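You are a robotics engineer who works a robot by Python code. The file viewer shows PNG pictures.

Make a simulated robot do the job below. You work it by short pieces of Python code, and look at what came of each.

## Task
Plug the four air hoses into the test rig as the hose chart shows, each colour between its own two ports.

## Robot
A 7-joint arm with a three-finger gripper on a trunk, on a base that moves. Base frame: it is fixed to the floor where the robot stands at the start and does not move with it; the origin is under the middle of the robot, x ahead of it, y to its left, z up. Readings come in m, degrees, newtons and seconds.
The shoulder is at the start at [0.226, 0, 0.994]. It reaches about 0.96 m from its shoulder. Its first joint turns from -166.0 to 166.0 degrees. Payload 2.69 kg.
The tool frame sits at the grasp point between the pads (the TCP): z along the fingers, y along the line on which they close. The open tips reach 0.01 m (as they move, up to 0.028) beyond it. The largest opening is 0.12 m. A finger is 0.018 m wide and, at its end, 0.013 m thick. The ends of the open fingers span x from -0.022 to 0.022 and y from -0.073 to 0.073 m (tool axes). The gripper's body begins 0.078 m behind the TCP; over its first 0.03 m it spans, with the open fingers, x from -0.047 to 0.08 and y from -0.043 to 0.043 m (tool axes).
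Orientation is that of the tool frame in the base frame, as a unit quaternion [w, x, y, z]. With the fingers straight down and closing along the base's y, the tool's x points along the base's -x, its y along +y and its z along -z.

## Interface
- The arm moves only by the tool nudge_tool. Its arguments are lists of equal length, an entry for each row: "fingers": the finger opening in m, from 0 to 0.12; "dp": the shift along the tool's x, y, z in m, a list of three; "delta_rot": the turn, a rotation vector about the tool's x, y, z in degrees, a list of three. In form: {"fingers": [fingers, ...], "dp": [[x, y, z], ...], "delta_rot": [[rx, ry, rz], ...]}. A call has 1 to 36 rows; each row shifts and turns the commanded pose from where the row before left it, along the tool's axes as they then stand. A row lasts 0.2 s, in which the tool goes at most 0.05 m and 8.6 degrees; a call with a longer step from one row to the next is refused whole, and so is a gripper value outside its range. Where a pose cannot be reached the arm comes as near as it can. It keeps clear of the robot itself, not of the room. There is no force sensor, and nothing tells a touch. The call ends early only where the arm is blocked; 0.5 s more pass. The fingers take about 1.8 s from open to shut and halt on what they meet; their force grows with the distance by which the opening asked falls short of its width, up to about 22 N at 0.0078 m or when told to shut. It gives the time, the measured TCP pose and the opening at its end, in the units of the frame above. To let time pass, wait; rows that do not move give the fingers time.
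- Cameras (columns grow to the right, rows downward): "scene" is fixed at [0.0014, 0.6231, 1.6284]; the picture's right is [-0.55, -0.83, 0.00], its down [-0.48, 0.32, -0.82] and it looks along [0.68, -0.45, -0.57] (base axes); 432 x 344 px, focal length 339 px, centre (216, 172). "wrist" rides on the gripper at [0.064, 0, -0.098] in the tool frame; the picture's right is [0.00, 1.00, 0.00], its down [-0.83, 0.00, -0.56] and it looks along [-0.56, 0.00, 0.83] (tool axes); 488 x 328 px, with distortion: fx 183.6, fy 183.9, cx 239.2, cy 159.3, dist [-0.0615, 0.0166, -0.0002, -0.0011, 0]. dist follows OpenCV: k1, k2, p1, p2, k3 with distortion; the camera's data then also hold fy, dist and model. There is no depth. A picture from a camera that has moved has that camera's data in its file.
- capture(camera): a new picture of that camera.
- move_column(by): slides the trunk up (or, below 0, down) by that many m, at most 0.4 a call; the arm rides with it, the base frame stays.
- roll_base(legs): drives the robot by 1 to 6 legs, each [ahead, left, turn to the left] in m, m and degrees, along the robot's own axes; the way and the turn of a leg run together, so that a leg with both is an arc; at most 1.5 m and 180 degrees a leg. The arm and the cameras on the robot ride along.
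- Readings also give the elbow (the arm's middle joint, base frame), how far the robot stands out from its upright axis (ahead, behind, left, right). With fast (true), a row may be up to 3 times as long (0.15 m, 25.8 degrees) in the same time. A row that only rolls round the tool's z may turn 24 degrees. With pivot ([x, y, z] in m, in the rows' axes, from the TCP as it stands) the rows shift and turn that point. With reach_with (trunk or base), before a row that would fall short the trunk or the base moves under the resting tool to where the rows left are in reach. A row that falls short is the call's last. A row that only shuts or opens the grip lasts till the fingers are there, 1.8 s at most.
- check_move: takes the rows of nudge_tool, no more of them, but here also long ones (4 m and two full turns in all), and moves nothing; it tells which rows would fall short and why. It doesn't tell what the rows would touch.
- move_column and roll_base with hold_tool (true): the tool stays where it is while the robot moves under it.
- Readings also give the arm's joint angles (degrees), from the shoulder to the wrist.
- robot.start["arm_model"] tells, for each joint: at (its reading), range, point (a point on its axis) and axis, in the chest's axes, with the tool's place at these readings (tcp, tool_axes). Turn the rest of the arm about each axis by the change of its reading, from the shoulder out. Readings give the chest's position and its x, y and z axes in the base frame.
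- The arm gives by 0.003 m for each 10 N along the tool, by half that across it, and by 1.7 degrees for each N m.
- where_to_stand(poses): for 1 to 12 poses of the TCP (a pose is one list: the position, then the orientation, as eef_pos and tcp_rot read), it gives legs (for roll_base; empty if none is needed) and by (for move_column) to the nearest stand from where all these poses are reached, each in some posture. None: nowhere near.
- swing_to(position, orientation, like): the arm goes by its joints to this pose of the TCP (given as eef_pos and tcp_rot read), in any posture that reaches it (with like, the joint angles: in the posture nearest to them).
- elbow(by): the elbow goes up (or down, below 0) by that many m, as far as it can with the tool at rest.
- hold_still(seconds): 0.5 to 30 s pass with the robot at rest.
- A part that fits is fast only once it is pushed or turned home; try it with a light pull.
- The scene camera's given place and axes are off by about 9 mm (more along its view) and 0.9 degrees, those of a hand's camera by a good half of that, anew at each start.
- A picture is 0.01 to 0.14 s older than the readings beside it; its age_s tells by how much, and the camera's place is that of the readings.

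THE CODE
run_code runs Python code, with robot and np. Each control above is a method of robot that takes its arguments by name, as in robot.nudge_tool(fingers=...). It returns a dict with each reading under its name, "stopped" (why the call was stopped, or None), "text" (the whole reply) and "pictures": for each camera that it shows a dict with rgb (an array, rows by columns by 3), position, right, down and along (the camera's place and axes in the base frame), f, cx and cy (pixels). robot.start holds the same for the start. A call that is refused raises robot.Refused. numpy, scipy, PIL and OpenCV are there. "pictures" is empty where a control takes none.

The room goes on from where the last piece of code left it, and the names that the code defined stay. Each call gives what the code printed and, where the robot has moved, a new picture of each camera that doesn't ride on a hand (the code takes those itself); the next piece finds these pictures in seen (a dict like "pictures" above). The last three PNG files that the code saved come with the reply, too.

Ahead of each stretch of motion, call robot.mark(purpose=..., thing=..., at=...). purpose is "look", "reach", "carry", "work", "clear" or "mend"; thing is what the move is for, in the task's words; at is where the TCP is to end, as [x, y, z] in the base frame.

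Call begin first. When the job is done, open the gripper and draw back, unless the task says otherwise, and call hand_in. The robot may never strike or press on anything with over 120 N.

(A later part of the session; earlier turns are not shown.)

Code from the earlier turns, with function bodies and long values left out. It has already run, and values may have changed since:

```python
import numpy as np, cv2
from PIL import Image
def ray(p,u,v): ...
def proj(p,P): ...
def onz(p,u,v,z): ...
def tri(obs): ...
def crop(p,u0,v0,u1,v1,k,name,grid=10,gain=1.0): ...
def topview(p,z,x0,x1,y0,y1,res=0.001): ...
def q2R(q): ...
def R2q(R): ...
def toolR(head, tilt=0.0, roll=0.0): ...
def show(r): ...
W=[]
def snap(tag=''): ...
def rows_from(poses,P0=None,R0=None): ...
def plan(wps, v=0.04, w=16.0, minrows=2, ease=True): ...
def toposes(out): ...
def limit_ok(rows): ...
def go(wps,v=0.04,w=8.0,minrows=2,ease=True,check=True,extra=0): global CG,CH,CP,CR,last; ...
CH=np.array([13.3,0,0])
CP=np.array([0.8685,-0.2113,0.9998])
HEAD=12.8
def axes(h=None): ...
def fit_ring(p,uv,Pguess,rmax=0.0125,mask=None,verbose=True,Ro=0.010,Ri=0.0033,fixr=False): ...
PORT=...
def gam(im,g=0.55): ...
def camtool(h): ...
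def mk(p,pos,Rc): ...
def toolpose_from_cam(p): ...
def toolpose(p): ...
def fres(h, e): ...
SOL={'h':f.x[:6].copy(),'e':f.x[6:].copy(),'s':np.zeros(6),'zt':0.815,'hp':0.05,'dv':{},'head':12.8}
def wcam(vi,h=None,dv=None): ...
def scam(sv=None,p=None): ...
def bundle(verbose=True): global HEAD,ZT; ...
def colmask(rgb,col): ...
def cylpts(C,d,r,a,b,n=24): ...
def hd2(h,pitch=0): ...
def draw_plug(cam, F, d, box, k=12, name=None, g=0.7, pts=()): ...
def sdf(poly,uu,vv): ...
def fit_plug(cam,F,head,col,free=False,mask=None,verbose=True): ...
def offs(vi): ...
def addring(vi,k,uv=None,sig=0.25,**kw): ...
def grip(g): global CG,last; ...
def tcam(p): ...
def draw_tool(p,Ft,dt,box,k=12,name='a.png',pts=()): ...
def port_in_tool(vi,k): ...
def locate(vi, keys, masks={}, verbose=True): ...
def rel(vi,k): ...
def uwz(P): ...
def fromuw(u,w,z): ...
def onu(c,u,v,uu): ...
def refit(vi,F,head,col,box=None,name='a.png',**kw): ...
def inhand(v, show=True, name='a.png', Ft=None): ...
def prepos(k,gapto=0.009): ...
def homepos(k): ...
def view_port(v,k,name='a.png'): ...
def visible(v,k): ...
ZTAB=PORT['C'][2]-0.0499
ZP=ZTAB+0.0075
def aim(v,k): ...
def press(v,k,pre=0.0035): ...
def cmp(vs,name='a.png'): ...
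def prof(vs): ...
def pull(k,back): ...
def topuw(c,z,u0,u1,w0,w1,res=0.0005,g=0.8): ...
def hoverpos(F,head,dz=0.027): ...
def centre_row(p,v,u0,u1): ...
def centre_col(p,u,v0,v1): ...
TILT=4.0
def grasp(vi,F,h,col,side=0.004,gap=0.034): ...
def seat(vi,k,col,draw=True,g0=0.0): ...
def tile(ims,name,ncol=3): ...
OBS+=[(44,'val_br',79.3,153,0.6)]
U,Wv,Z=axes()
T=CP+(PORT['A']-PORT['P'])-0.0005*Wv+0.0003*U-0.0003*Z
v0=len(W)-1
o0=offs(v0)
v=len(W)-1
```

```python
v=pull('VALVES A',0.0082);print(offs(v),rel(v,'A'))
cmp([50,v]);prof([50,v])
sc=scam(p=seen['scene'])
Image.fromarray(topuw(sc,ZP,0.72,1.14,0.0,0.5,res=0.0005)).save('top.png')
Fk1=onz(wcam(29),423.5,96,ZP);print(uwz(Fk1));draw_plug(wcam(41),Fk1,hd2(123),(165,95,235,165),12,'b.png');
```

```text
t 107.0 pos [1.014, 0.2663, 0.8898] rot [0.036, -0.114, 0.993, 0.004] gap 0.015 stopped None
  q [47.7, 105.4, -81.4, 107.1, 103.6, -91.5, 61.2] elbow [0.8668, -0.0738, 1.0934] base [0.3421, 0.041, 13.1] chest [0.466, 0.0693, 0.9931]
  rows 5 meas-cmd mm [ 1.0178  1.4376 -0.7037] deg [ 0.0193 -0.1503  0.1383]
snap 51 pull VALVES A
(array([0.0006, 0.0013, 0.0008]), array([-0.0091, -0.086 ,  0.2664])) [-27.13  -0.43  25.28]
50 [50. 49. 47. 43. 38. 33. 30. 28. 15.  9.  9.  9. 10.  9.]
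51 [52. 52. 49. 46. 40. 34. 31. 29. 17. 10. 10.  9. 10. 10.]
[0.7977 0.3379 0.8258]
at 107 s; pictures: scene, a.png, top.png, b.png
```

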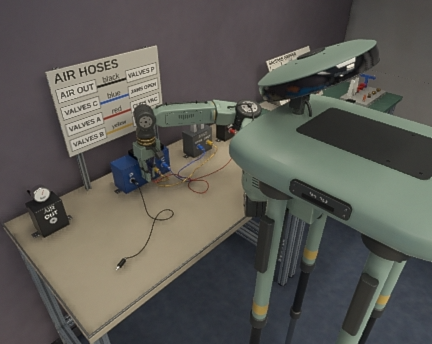

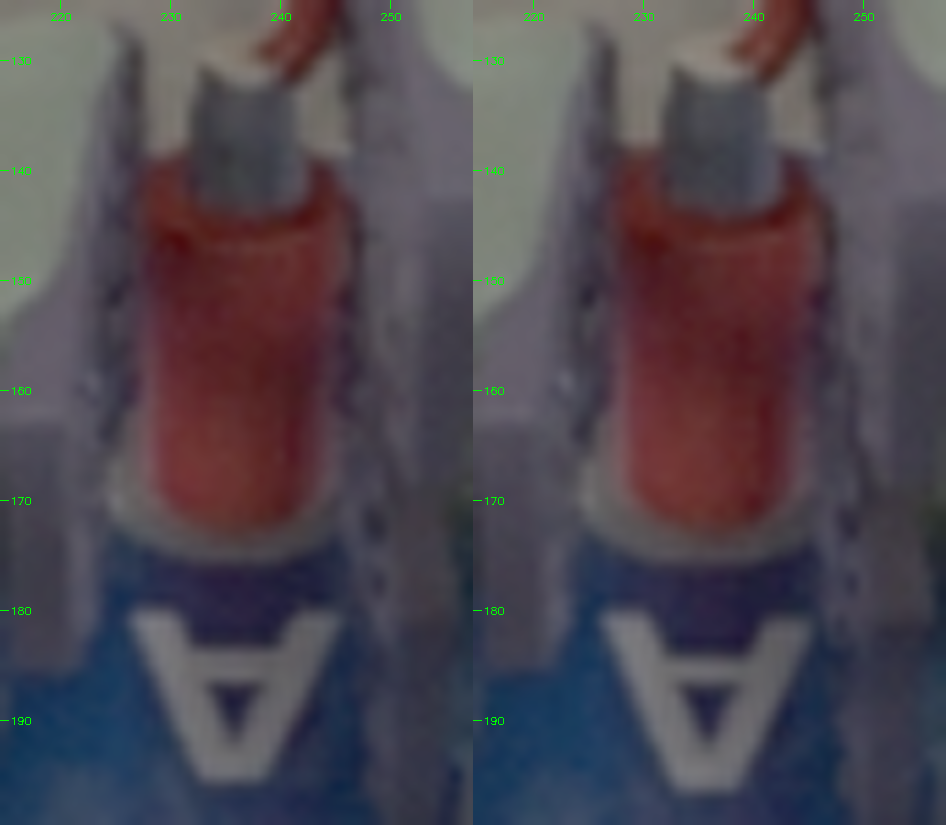

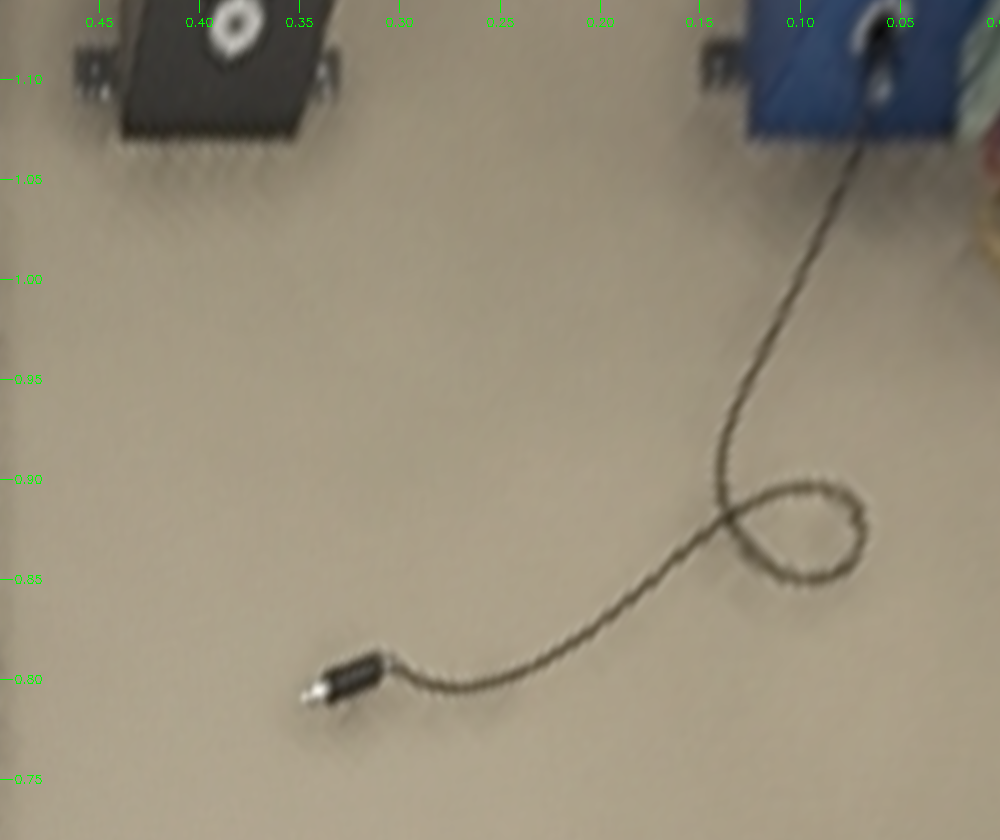

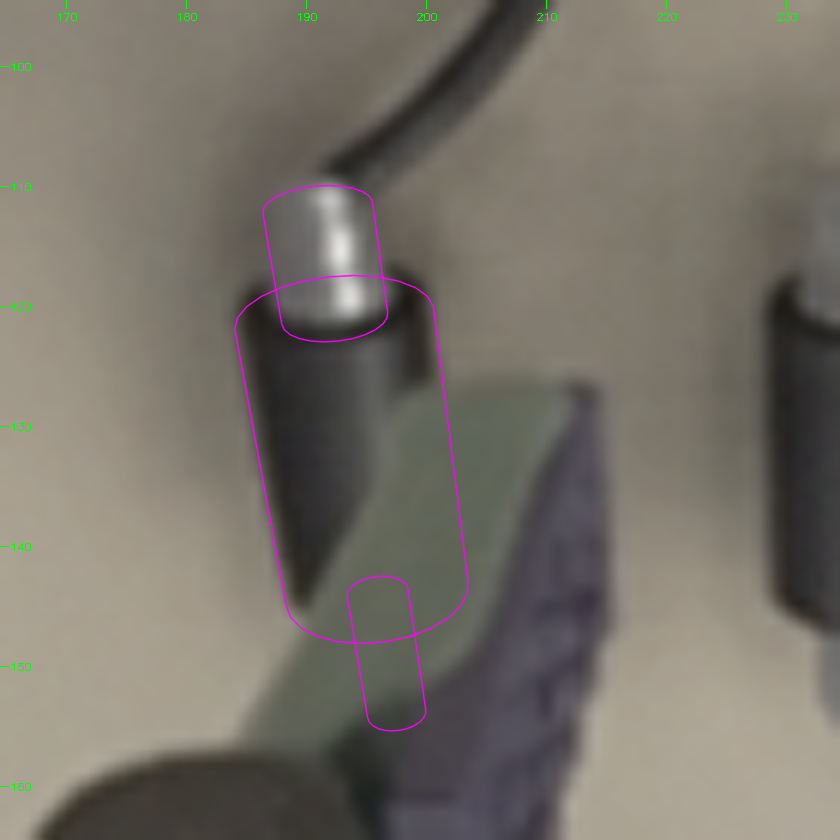

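```python
robot.mark(purpose='clear',thing='red hose plug in VALVES A',at=[float(x) for x in CP+np.array([0,0,0.03])])
grip(0.028)
hk=122.5;Fk1=Fk1-0.0006*hd2(hk)+0.0003*hd2(hk+90)
T=hoverpos(Fk1,hk,0.028)-np.array([-0.001,0.0,0.002])
robot.mark(purpose='reach',thing='second black hose plug',at=[float(x) for x in hoverpos(Fk1,hk,0)])
w1=CP+0.028*Z-0.006*U
w2=fromuw(0.95,0.13,0.93);w3=fromuw(0.83,0.28,0.898)
r=go([(w1,CH[0],0.028,TILT),(w2,58,0.036,TILT),(w3,112,0.045,TILT),(T,hk,0.045,TILT)],v=0.036,w=8.2)
p=snap('above k1');v=len(W)-1;print(offs(v))
draw_plug(wcam(v),Fk1,hd2(hk),(205,95,275,165),13,'a.png')
crop(p,0,0,488,328,3,'w.png',grid=20,gain=1.2);
```

```text
t 107.8 pos [1.0123, 0.2674, 0.8914] rot [0.036, -0.114, 0.993, 0.004] gap 0.0275 stopped None
  q [47.8, 105.5, -81.2, 107.3, 103.8, -91.6, 61.3] elbow [0.8668, -0.0738, 1.0934] base [0.3418, 0.0409, 13.1] chest [0.4655, 0.0692, 0.9932]
t 111.5 pos [0.7153, 0.4905, 0.8736] rot [-0.019, 0.877, -0.48, -0.028] gap 0.0444 stopped None
  q [6.3, 100.7, -78.1, 117.8, 104.5, -91.6, 4.1] elbow [0.9069, 0.1689, 1.0687] base [0.3418, 0.0409, 13.1] chest [0.4653, 0.0696, 0.9943]
  rows 16 meas-cmd mm [ 1.2745  1.2523 -1.2177] deg [ 0.0801 -0.3868  0.1015]
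snap 52 above k1
(array([ 0.0016,  0.0011, -0.0006]), array([ 0.0251, -0.4273,  0.1894]))
at 111 s; pictures: scene, a.png, w.png
```

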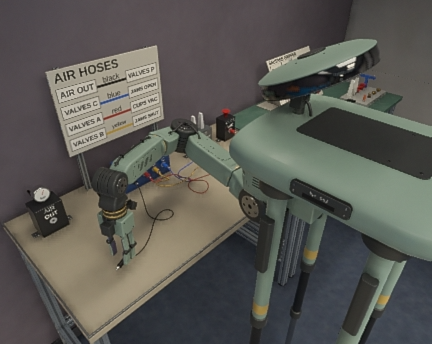

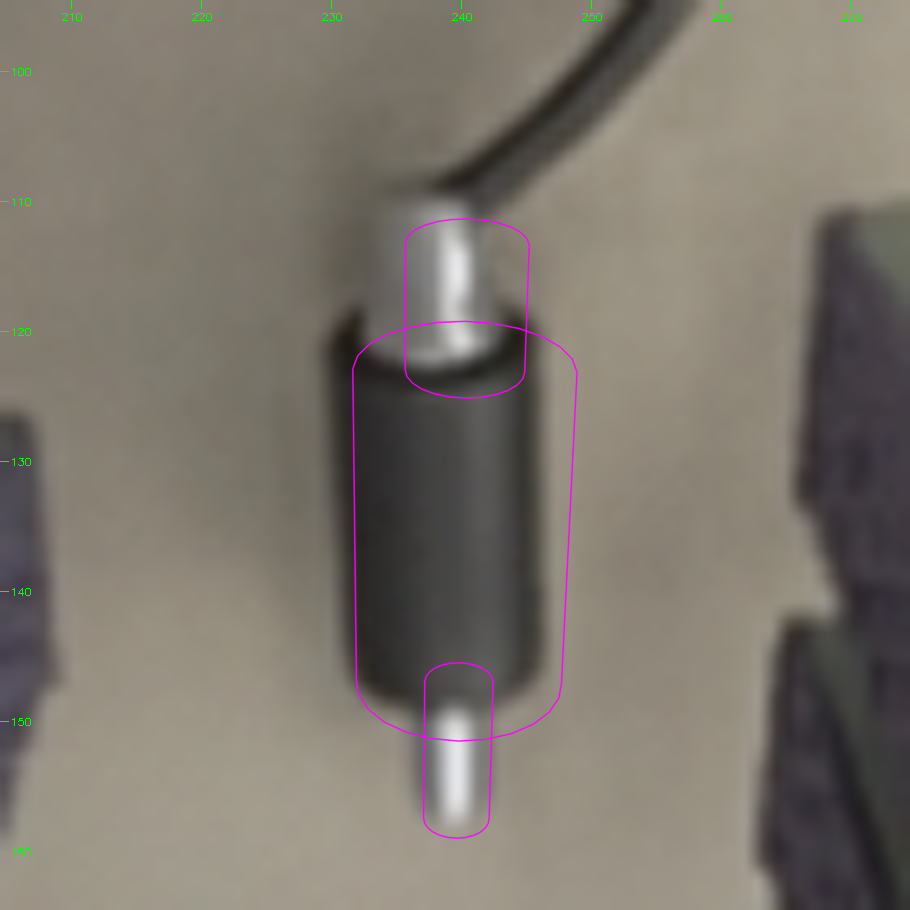

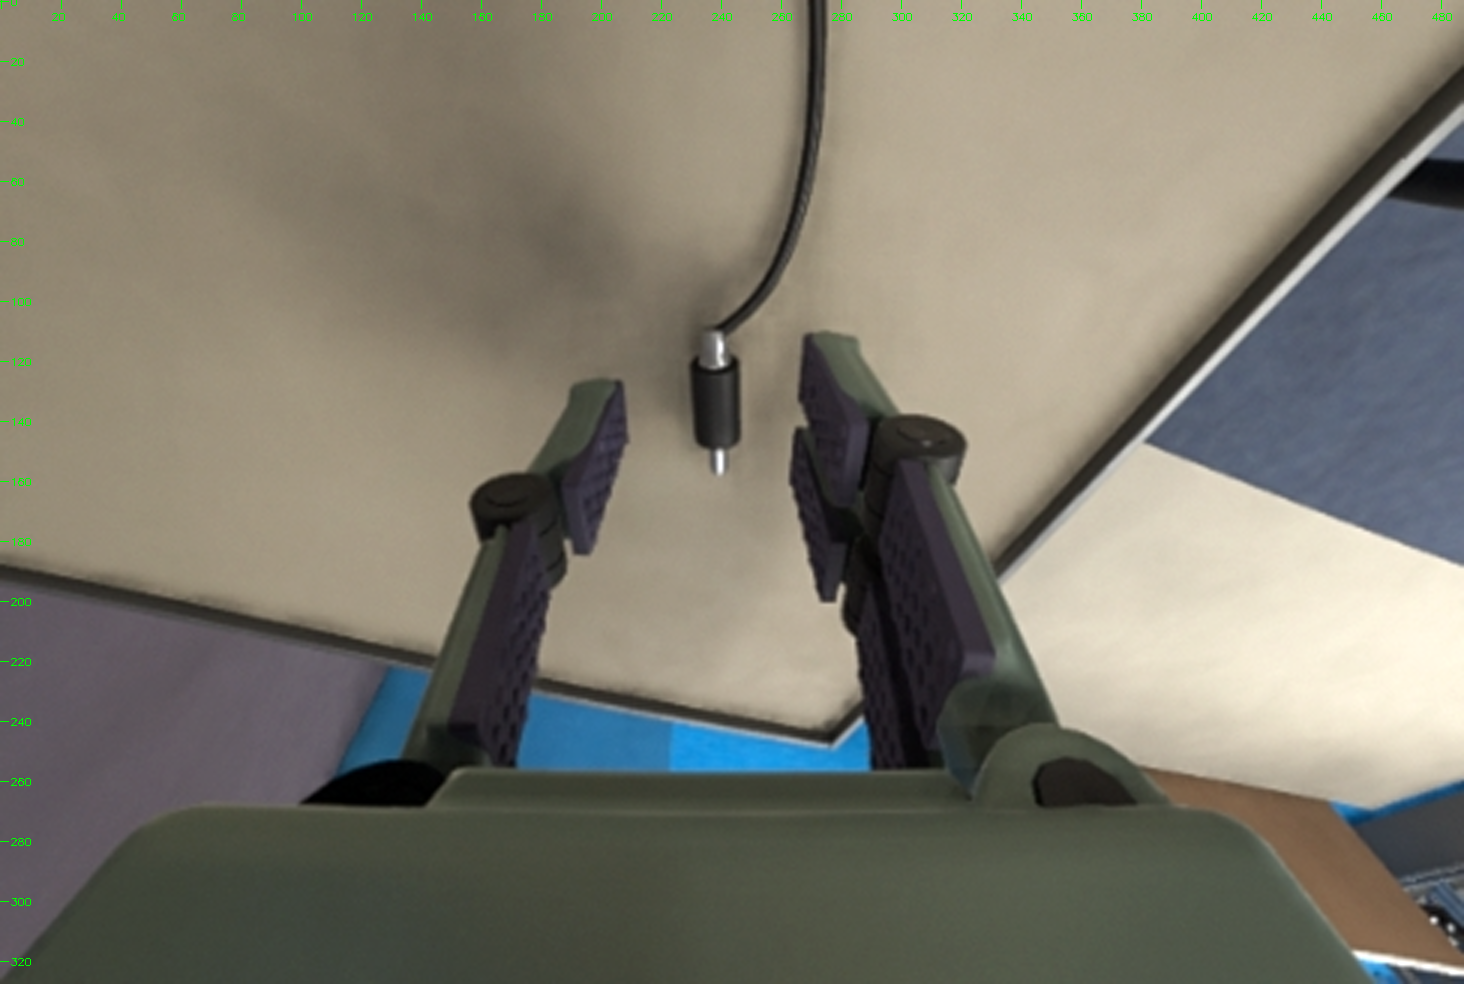

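```python
F2=Fk1-0.0008*hd2(hk+90)-0.0015*hd2(hk);h2=hk+3.2;FD=0.0255
v=grasp(52,F2,h2,'black',side=0,gap=0.043);print(offs(v),wcam(v)['P'][2]-ZTAB-0.0295)
Image.fromarray(np.hstack([crop(gam(W[i]['rgb'],0.55),222,122,251,192,13,None) for i in (15,30,43,v)])).save('b.png')
```

```text
shift mm [ 4.1836  0.4958 26.2302]
t 112.7 pos [0.7135, 0.4895, 0.8488] rot [-0.015, 0.889, -0.458, -0.028] gap 0.043 stopped None
  q [6.5, 98.2, -80.5, 119.2, 101.7, -90.4, 1.7] elbow [0.9137, 0.1684, 1.0511] base [0.3418, 0.0409, 13.1] chest [0.4653, 0.0696, 0.9944]
  rows 3 meas-cmd mm [-1.3666  2.4953  0.4404] deg [-0.2607 -0.2577 -0.0264]
t 113.7 pos [0.7138, 0.4875, 0.8492] rot [-0.016, 0.889, -0.458, -0.029] gap 0.0148 stopped None
  q [6.5, 98.2, -80.6, 119.3, 101.6, -90.3, 1.8] elbow [0.9137, 0.1684, 1.0511] base [0.3418, 0.0409, 13.1] chest [0.4653, 0.0696, 0.9943]
snap 53 gripped black
(array([-0.0005,  0.0005,  0.0002]), array([-0.1232, -0.207 ,  0.0926])) 0.0006921641098924514
at 114 s; pictures: scene, b.png
```

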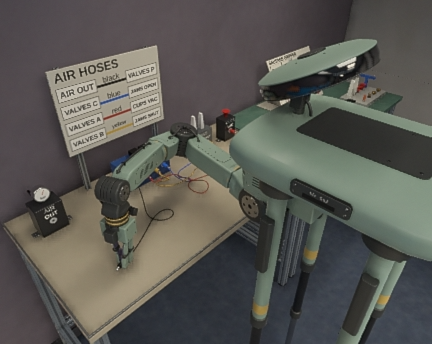

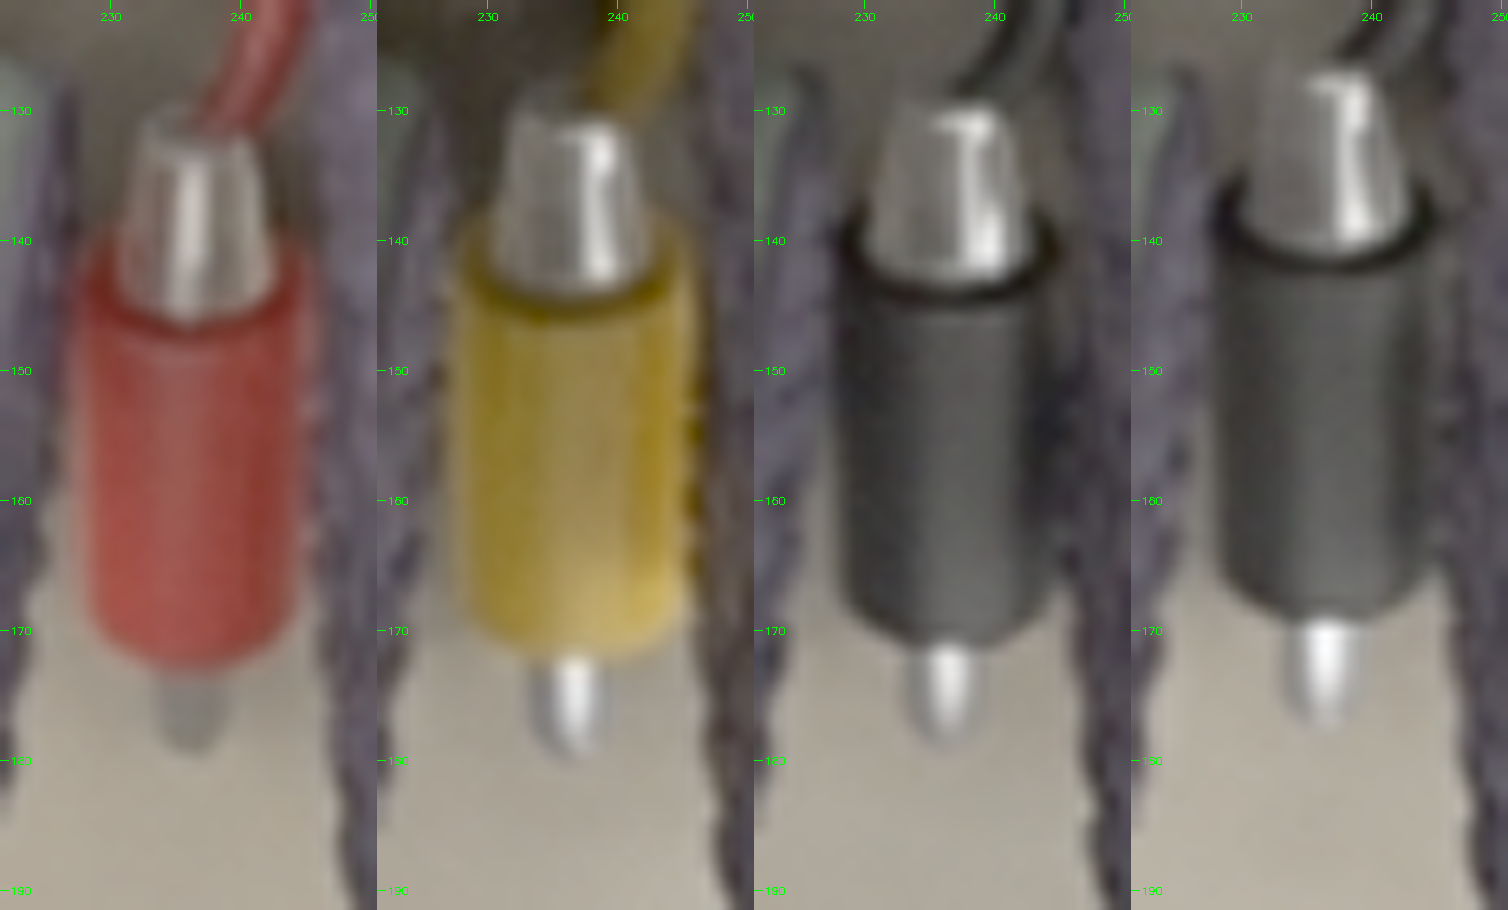

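```python
Ft=np.array([-0.0236,-0.0001,0.0244])
robot.mark(purpose='carry',thing='black hose plug to AIR OUT',at=homepos('AIR'))
T=prepos('AIR',0.009)-np.array([0.0005,0.0008,0.0008])
w1=CP+0.028*Z+0.003*U
w2=fromuw(0.875,0.335,0.94);w3=fromuw(0.975,0.385,0.912)
r=go([(w1,CH[0]-8,0.0,TILT),(w2,75,0.0,TILT),(w3,26,0.0,TILT),(T,HEAD-0.2,0.0,TILT)],v=0.03,w=8.2)
p=snap('before AIR');v=len(W)-1;print(offs(v))
view_port(v,'AIR');crop(p,0,0,488,328,3,'w.png',grid=20,gain=1.2);
s_=robot.capture(camera='scene')['pictures']['scene']
crop(gam(s_['rgb'],0.7),10,130,220,285,6,'b.png');
```

```text
t 117.5 pos [0.9125, 0.6179, 0.8911] rot [0.038, -0.114, 0.993, 0.002] gap 0.0148 stopped None
  q [-8.8, 105.8, -91.5, 69.1, 101.0, -93.6, 78.2] elbow [0.8696, 0.2562, 1.0894] base [0.3418, 0.0409, 13.1] chest [0.4654, 0.0696, 0.9943]
  rows 16 meas-cmd mm [0.071  1.1528 1.6437] deg [-0.1825 -0.4037  0.1553]
snap 54 before AIR
(array([0.0005, 0.0013, 0.0017]), array([-0.1857, -0.3478,  0.2687]))
at 118 s; pictures: scene, a.png, w.png, b.png
```

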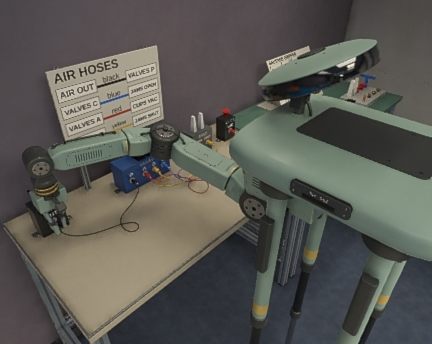

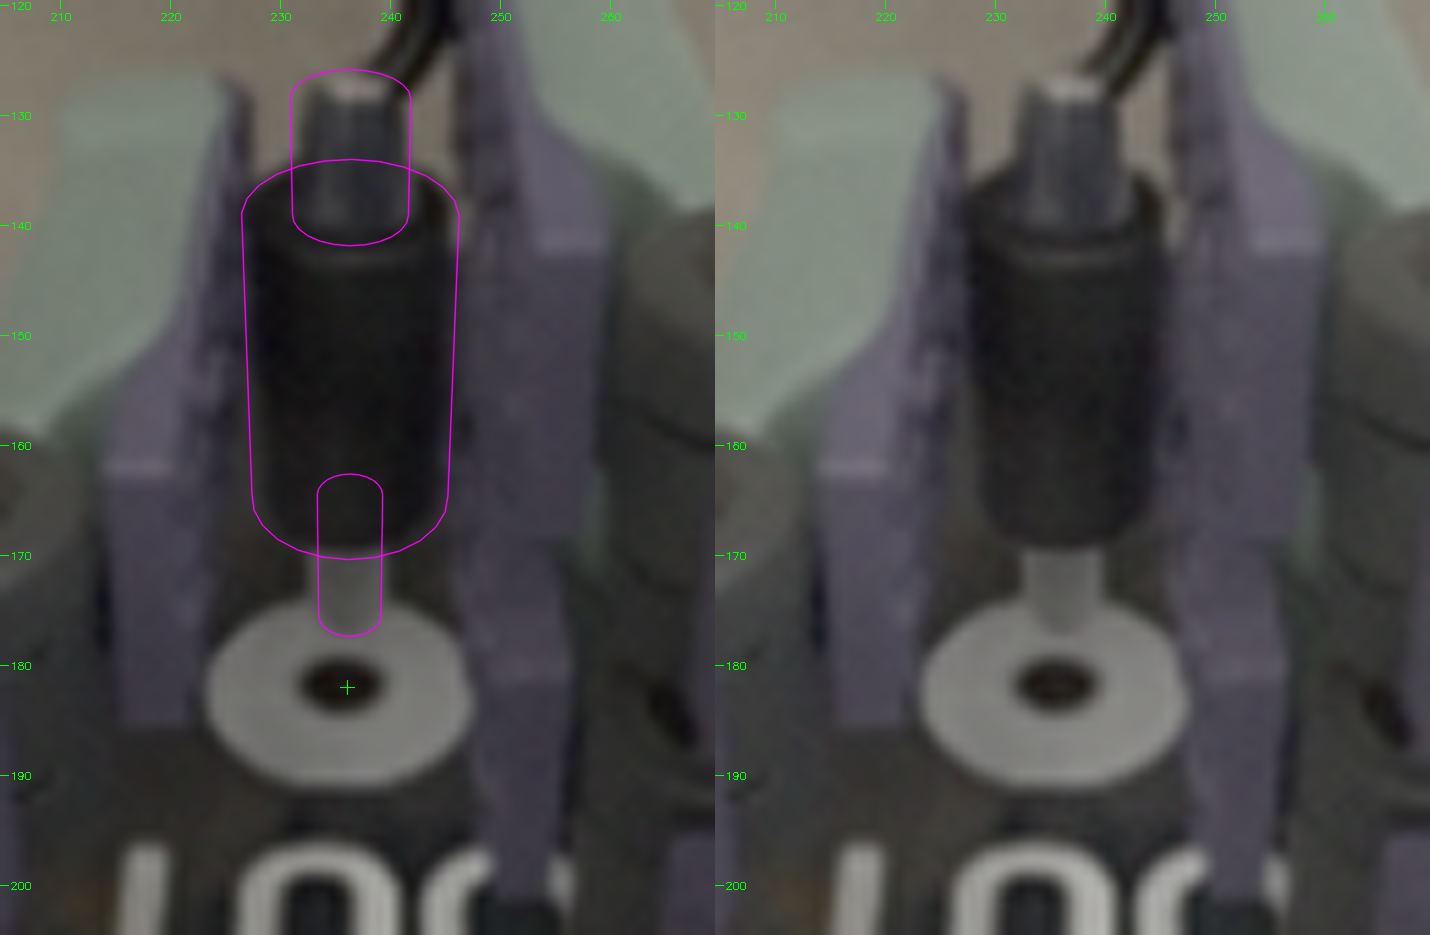

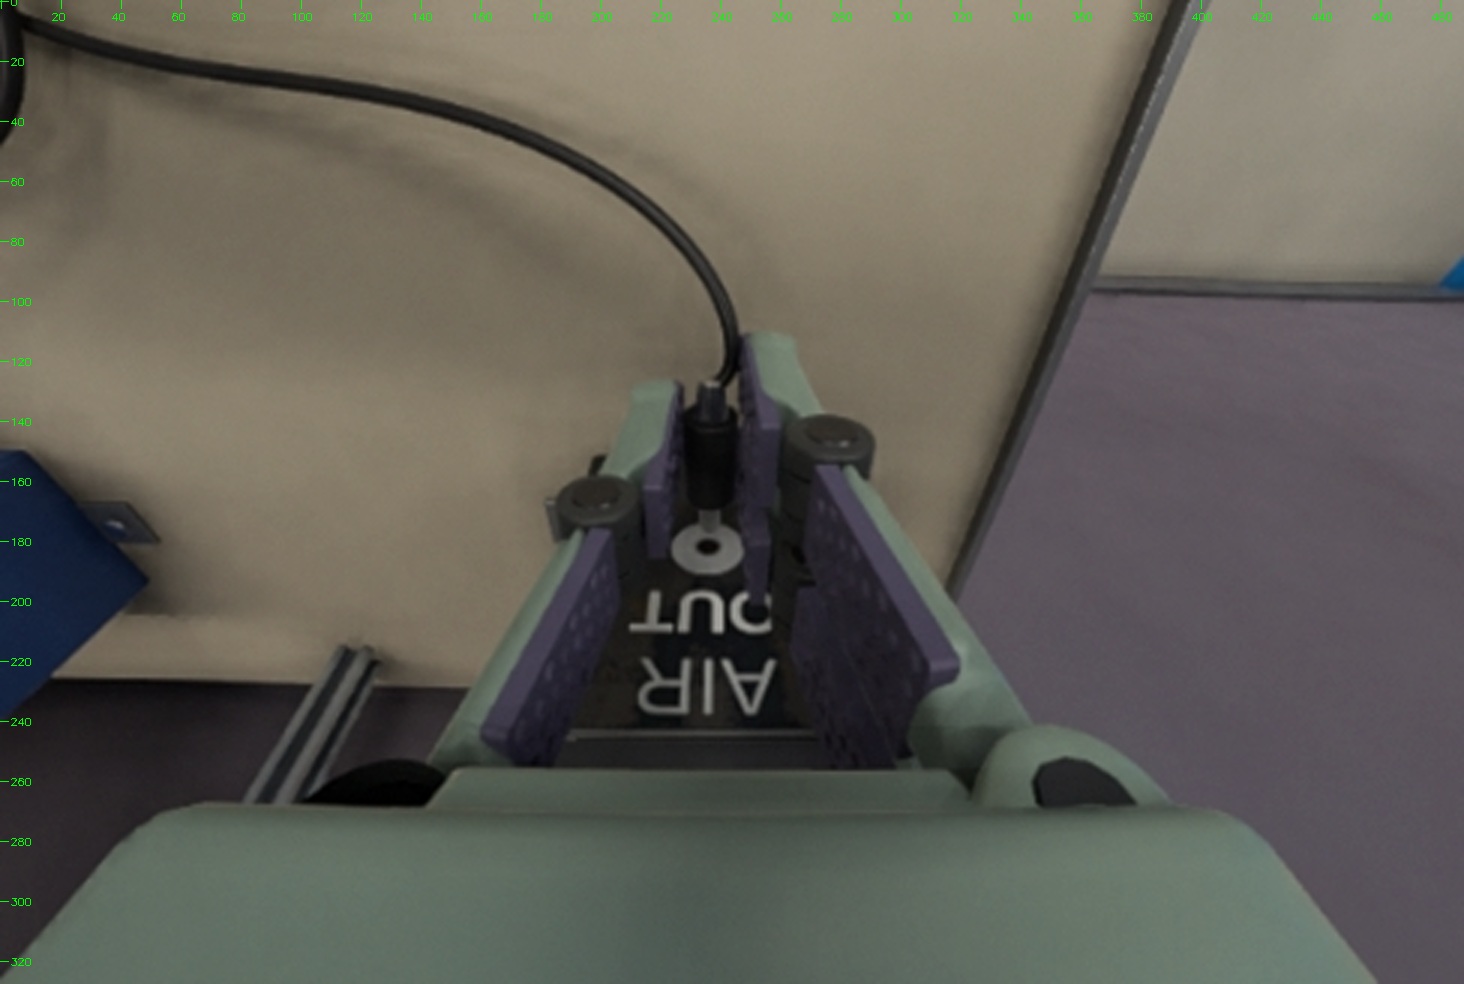

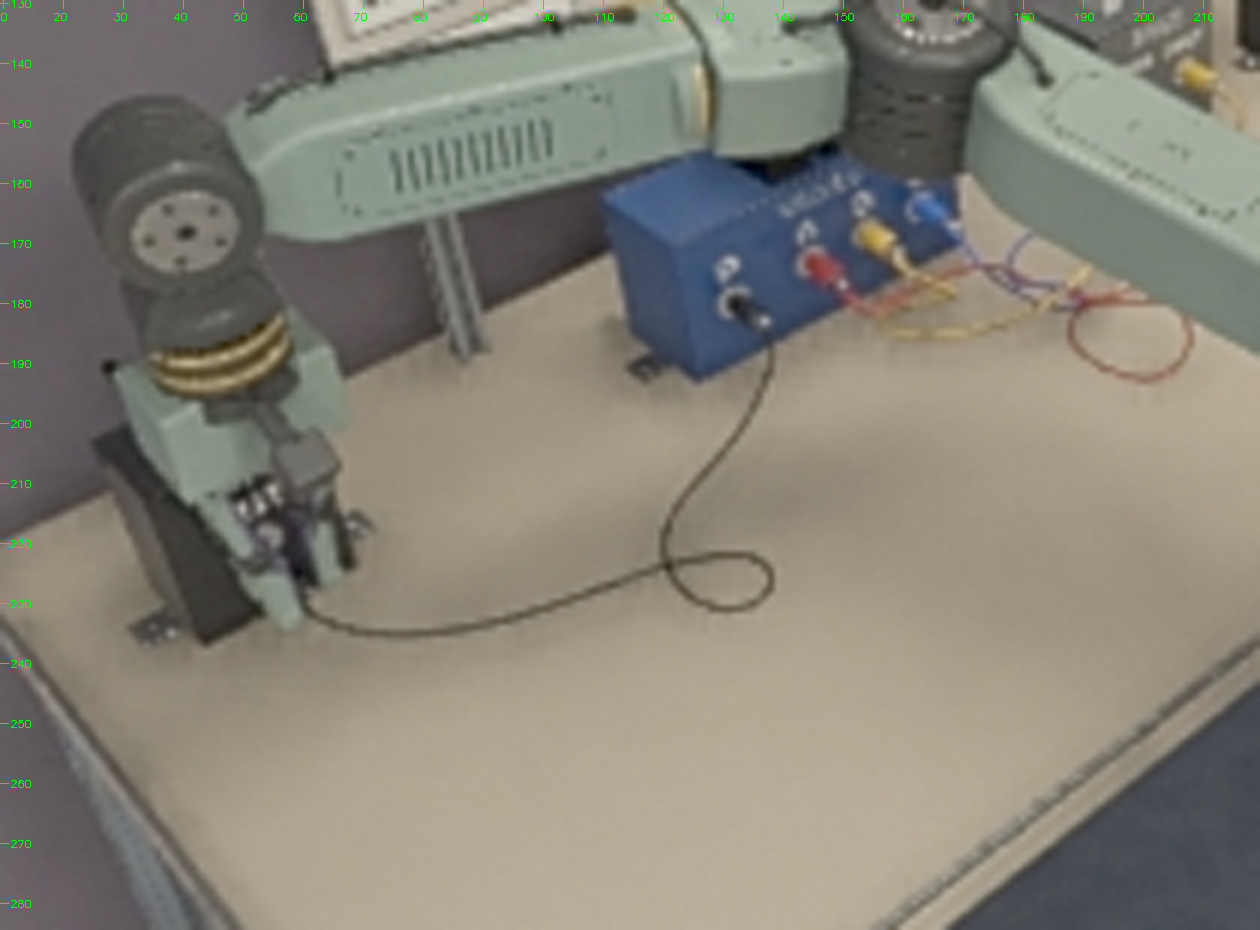

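```python
addring(54,'AIR',mask=lambda u,v:(u<245)&(v>178))
OBS+=[(54,'val_bl',8,150.2,0.7)]
fb=bundle(False);U,Wv,Z=axes();print(offs(54),SOL['dv'][54],uwz(PORT['AIR']))
Ft=np.array([-0.0235,-0.0001,0.0245])
robot.mark(purpose='work',thing='push black hose plug into AIR OUT',at=homepos('AIR'))
v=press(54,'AIR',pre=0.0068);print(offs(v),rel(v,'AIR'))
cmp([46,54,v]);prof([46,v]);crop(W[v],0,0,488,328,3,'w.png',grid=20,gain=1.2);
```

```text
ring [236.1 182. ] -> [235.62 181.72] R [11.45  3.62] rms 5.3
(array([0.0003, 0.0014, 0.0021]), array([-0.2046, -0.3485,  0.2267])) [-0.2264  0.0719  0.3408 -0.0187 -0.0009 -0.042 ] [1.0762 0.394  0.868 ]
port in tool [-45.039   -0.6993  27.0565] ahead 21.7 lateral [ 0.07 -0.59  0.93] axis err deg [0.   0.29 0.04]
t 119.2 pos [0.9342, 0.622, 0.8908] rot [0.031, -0.113, 0.993, 0.003] gap 0.0148 stopped None
  q [-10.3, 104.7, -91.5, 63.1, 100.3, -94.4, 73.9] elbow [0.8669, 0.2632, 1.0854] base [0.3418, 0.0409, 13.1] chest [0.4655, 0.069, 0.9942]
  rows 8 meas-cmd mm [-6.1067 -0.5299  2.4264] deg [-0.1551  0.4062  0.0487]
snap 55 home AIR
(array([-0.0067, -0.0004,  0.0028]), array([-0.1479,  0.3837,  0.1993])) [-24.14   0.18  24.76]
46 [12. 10. 10. 12. 21. 29. 30. 14.  3.  2.  2.  2.  2.  3.]
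55 [14. 20. 51. 60. 59. 41. 12.  5.  6.  4. 23. 69. 84. 60.]
at 119 s; pictures: scene, a.png, w.png
```

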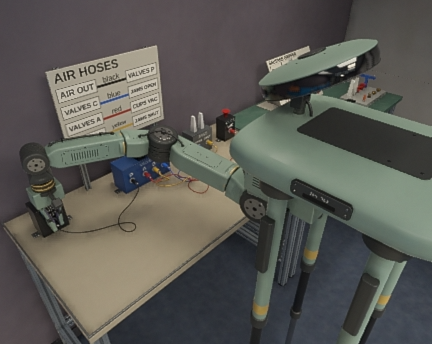

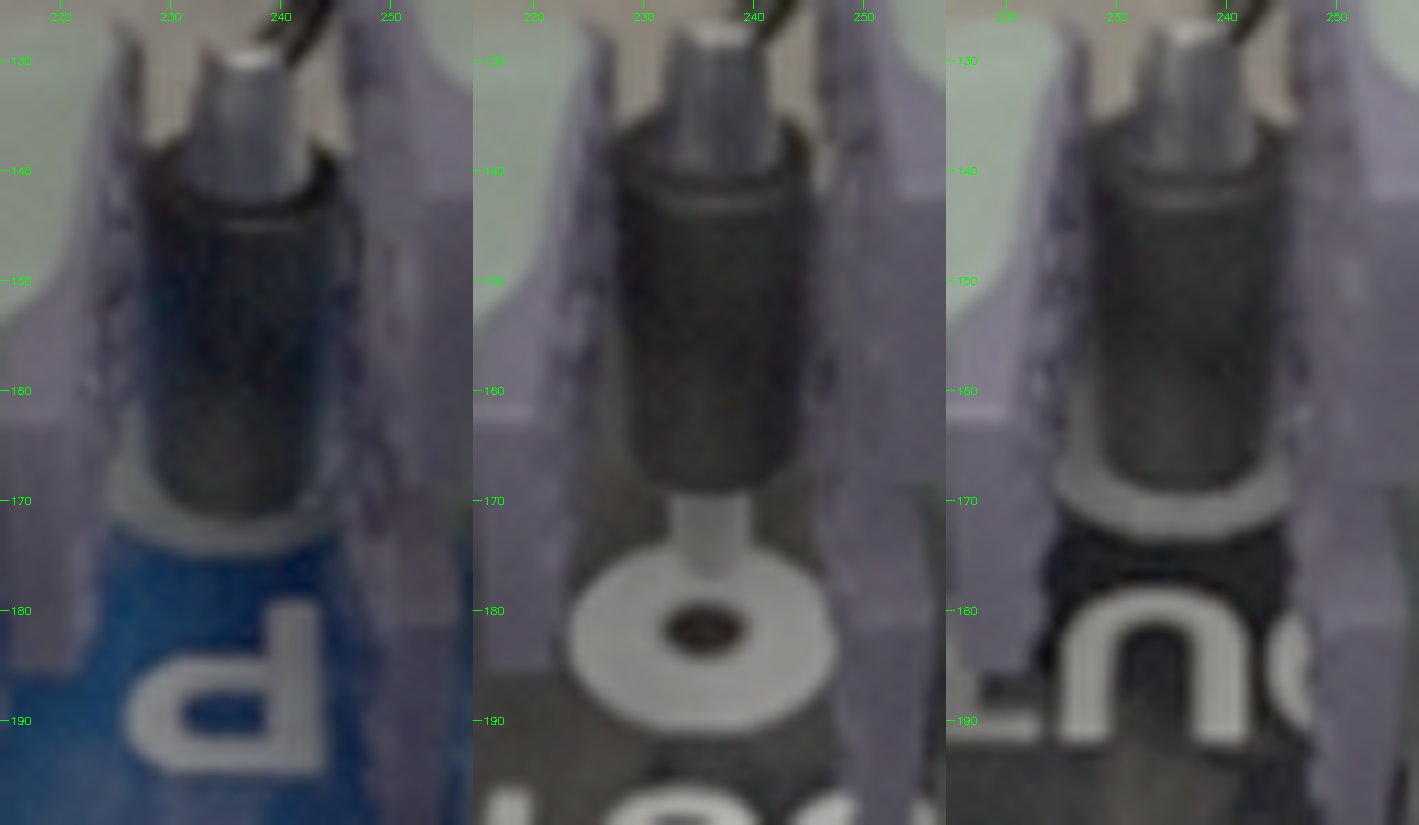

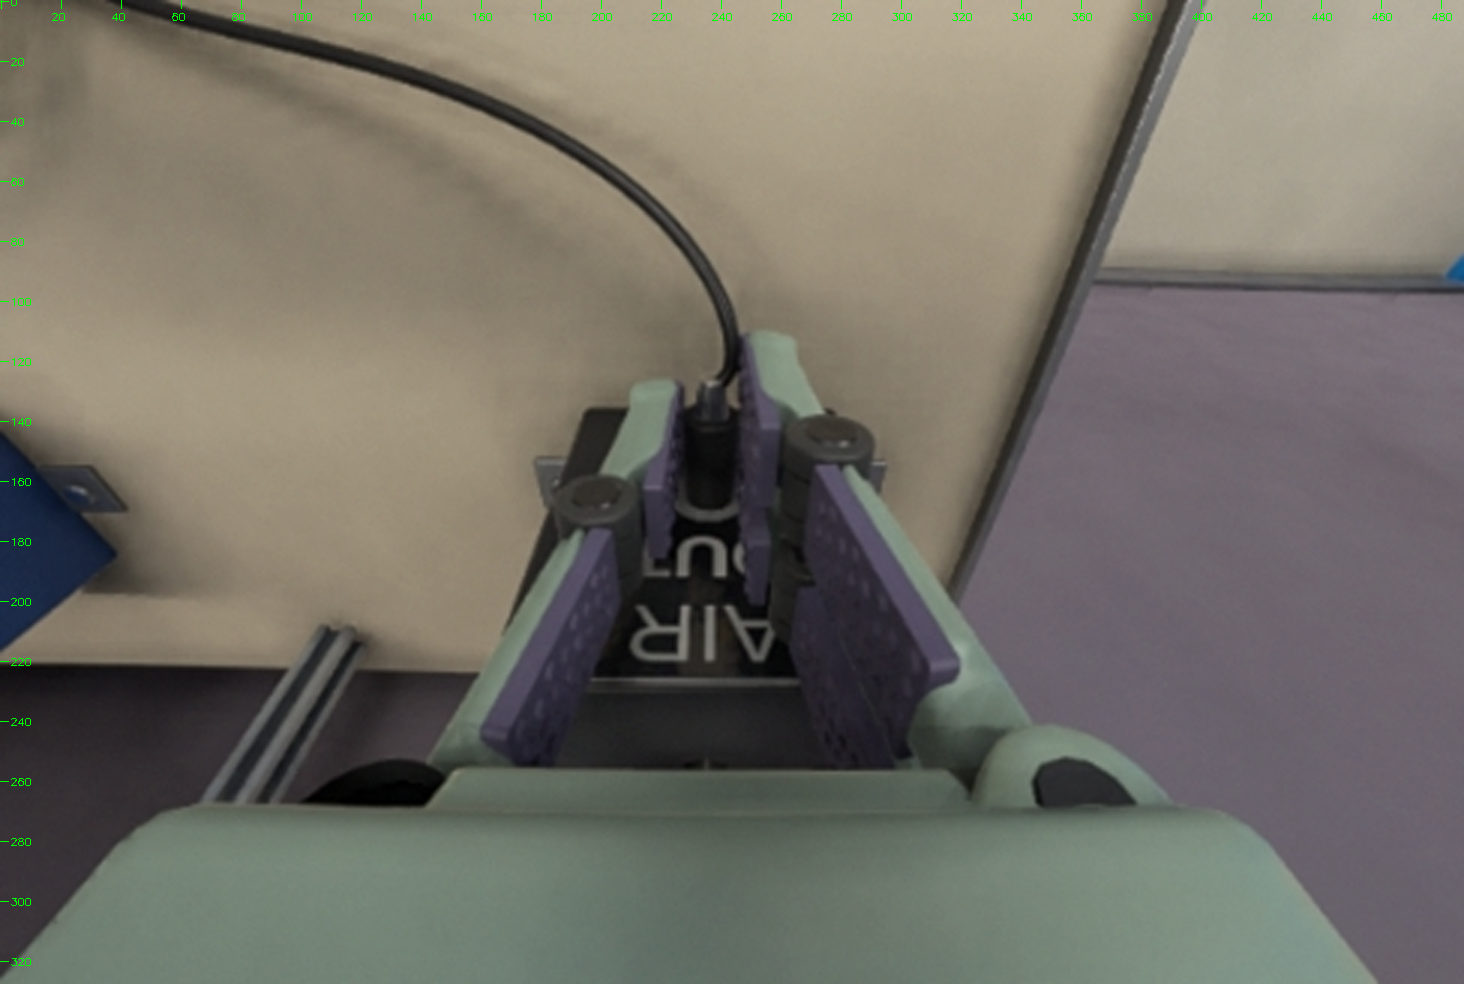

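```python
r=go([(CP+0.002*U+0.0006*Z,CH[0],0.0,TILT)],v=0.004,minrows=1,extra=1)
snap('home2 AIR');v=len(W)-1;print(offs(v),rel(v,'AIR'))
cmp([46,55,v]);prof([55,v]);
```

```text
t 119.9 pos [0.9343, 0.6221, 0.891] rot [0.03, -0.113, 0.993, 0.001] gap 0.0148 stopped None
  q [-10.6, 105.2, -92.7, 62.5, 101.6, -93.9, 73.4] elbow [0.8624, 0.2643, 1.0882] base [0.3418, 0.0408, 13.1] chest [0.4651, 0.0687, 0.9947]
  rows 3 meas-cmd mm [-7.9545 -0.884   2.0264] deg [-0.3956  0.4942  0.0412]
snap 56 home2 AIR
(array([-0.0084, -0.0006,  0.0019]), array([-0.3922,  0.5511,  0.176 ])) [-23.94   0.06  24.32]
55 [14. 20. 51. 60. 59. 41. 12.  5.  6.  4. 23. 69. 84. 60.]
56 [14. 19. 51. 61. 59. 38. 10.  5.  7.  5. 29. 78. 84. 56.]
at 120 s; pictures: scene, a.png
```

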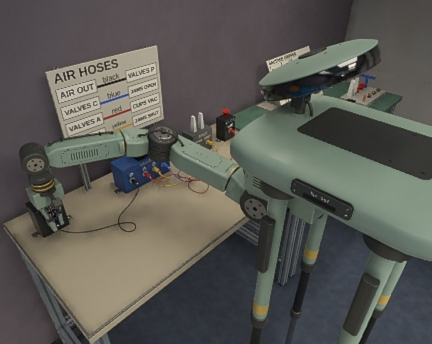

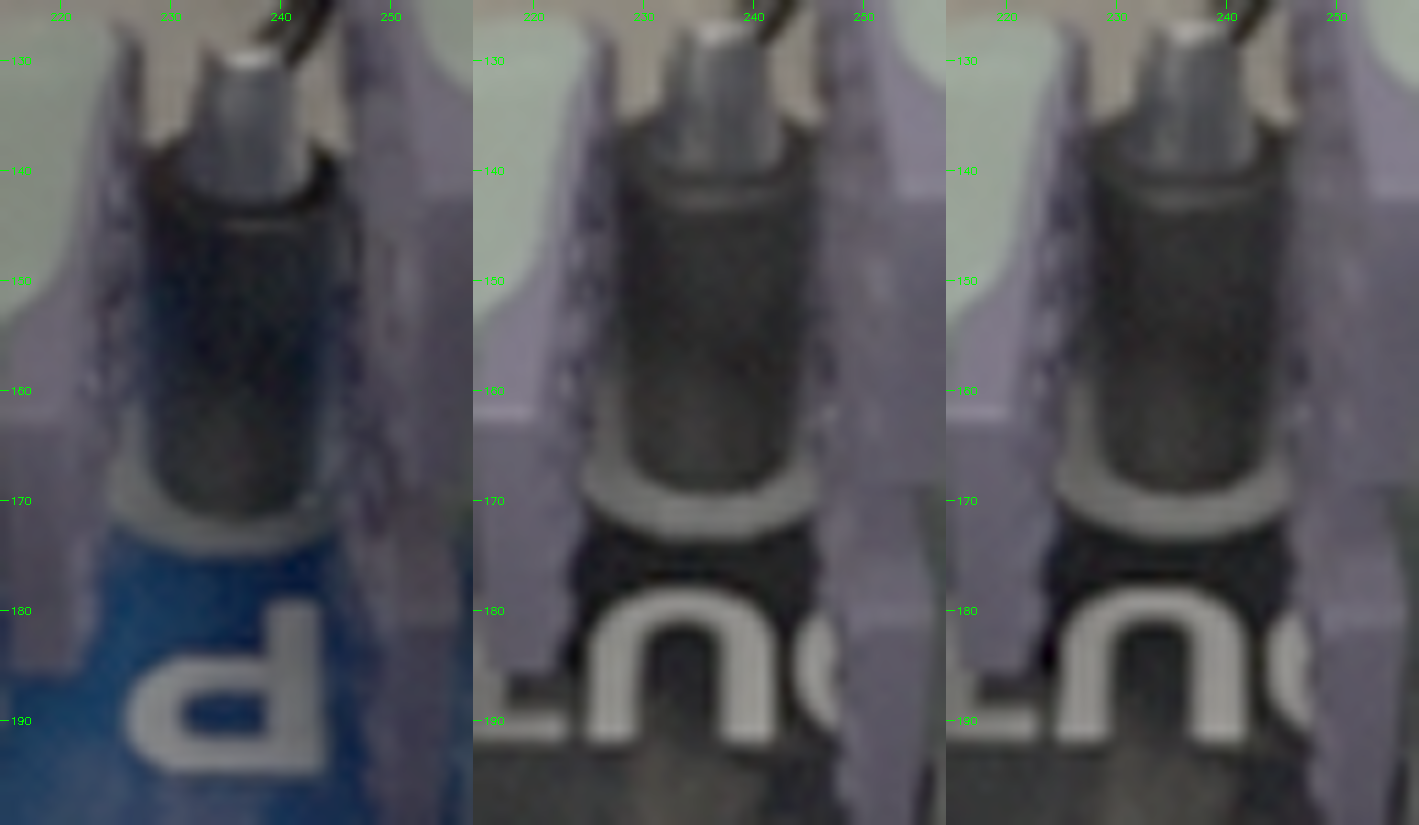

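```python
v=pull('AIR OUT',0.0108);print(offs(v),rel(v,'AIR'))
cmp([56,v]);prof([56,v])
```

```text
t 121.0 pos [0.9337, 0.6219, 0.8903] rot [0.041, -0.112, 0.993, 0.005] gap 0.0148 stopped None
  q [-9.9, 105.5, -92.5, 64.7, 100.6, -93.2, 75.0] elbow [0.8683, 0.2609, 1.088] base [0.342, 0.041, 13.1] chest [0.4662, 0.0703, 0.9937]
  rows 5 meas-cmd mm [1.9635 1.3681 1.3264] deg [ 0.2054 -0.7054 -0.0616]
snap 57 pull AIR OUT
(array([0.0021, 0.0012, 0.0013]), array([ 0.1345, -0.6126,  0.0236])) [-23.65   0.65  24.29]
56 [14. 19. 51. 61. 59. 38. 10.  5.  7.  5. 29. 78. 84. 56.]
57 [13. 17. 45. 54. 53. 43. 18.  5.  6.  5.  7. 37. 78. 69.]
at 121 s; pictures: scene, a.png
```

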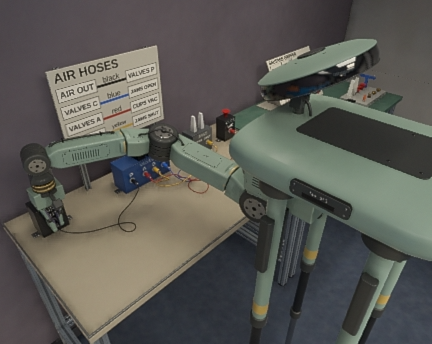

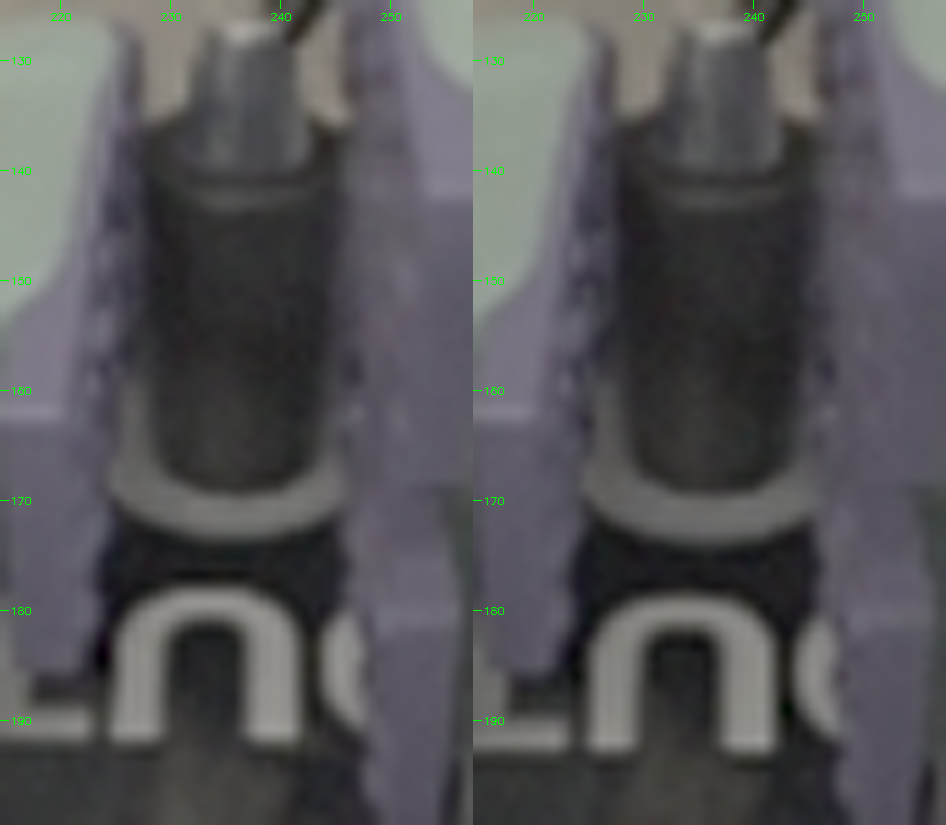

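```python
T=fromuw(0.955,0.25,0.965)
robot.mark(purpose='clear',thing='black hose plug in AIR OUT',at=[float(x) for x in T])
grip(0.034)
r=go([(CP+0.026*Z-0.010*U,CH[0],0.036,TILT),(T,CH[0],0.08,TILT)],v=0.03)
p=snap('clear');v=len(W)-1
W[v]['rgb']=np.mean([robot.capture(camera='wrist')['pictures']['wrist']['rgb'].astype(float) for _ in range(4)]+[p['rgb']],0).round().astype(np.uint8)
crop(W[v],0,0,488,328,3,'w.png',grid=20,gain=1.2)
print({k:proj(wcam(v),PORT[k])[0].round(0) for k in PORT})
s_=robot.capture(camera='scene')['pictures']['scene']
crop(gam(s_['rgb'],0.7),10,100,260,270,6,'b.png');
```

```text
t 121.8 pos [0.9305, 0.6228, 0.8895] rot [0.037, -0.112, 0.993, 0.001] gap 0.0334 stopped None
  q [-10.0, 105.4, -92.6, 64.7, 100.9, -93.5, 75.1] elbow [0.8674, 0.2605, 1.0867] base [0.3418, 0.0409, 13.1] chest [0.4657, 0.0702, 0.9938]
t 124.1 pos [0.8721, 0.4597, 0.965] rot [0.037, -0.113, 0.993, 0.003] gap 0.0801 stopped None
  q [17.7, 113.5, -77.5, 101.3, 111.4, -96.6, 87.6] elbow [0.8938, 0.1008, 1.1457] base [0.3418, 0.0409, 13.1] chest [0.4655, 0.0692, 0.993]
  rows 9 meas-cmd mm [-1.1972 -0.601   0.    ] deg [-0.0777 -0.2766  0.046 ]
snap 58 clear
{'VAC': array([-454.,  186.]), 'SHUT': array([-169.,  181.]), 'OPEN': array([-107.,  180.]), 'C': array([ 37., 180.]), 'B': array([ 65., 180.]), 'A': array([ 93., 180.]), 'P': array([131., 181.]), 'AIR': array([332., 182.])}
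at 124 s; pictures: scene, w.png, b.png
```

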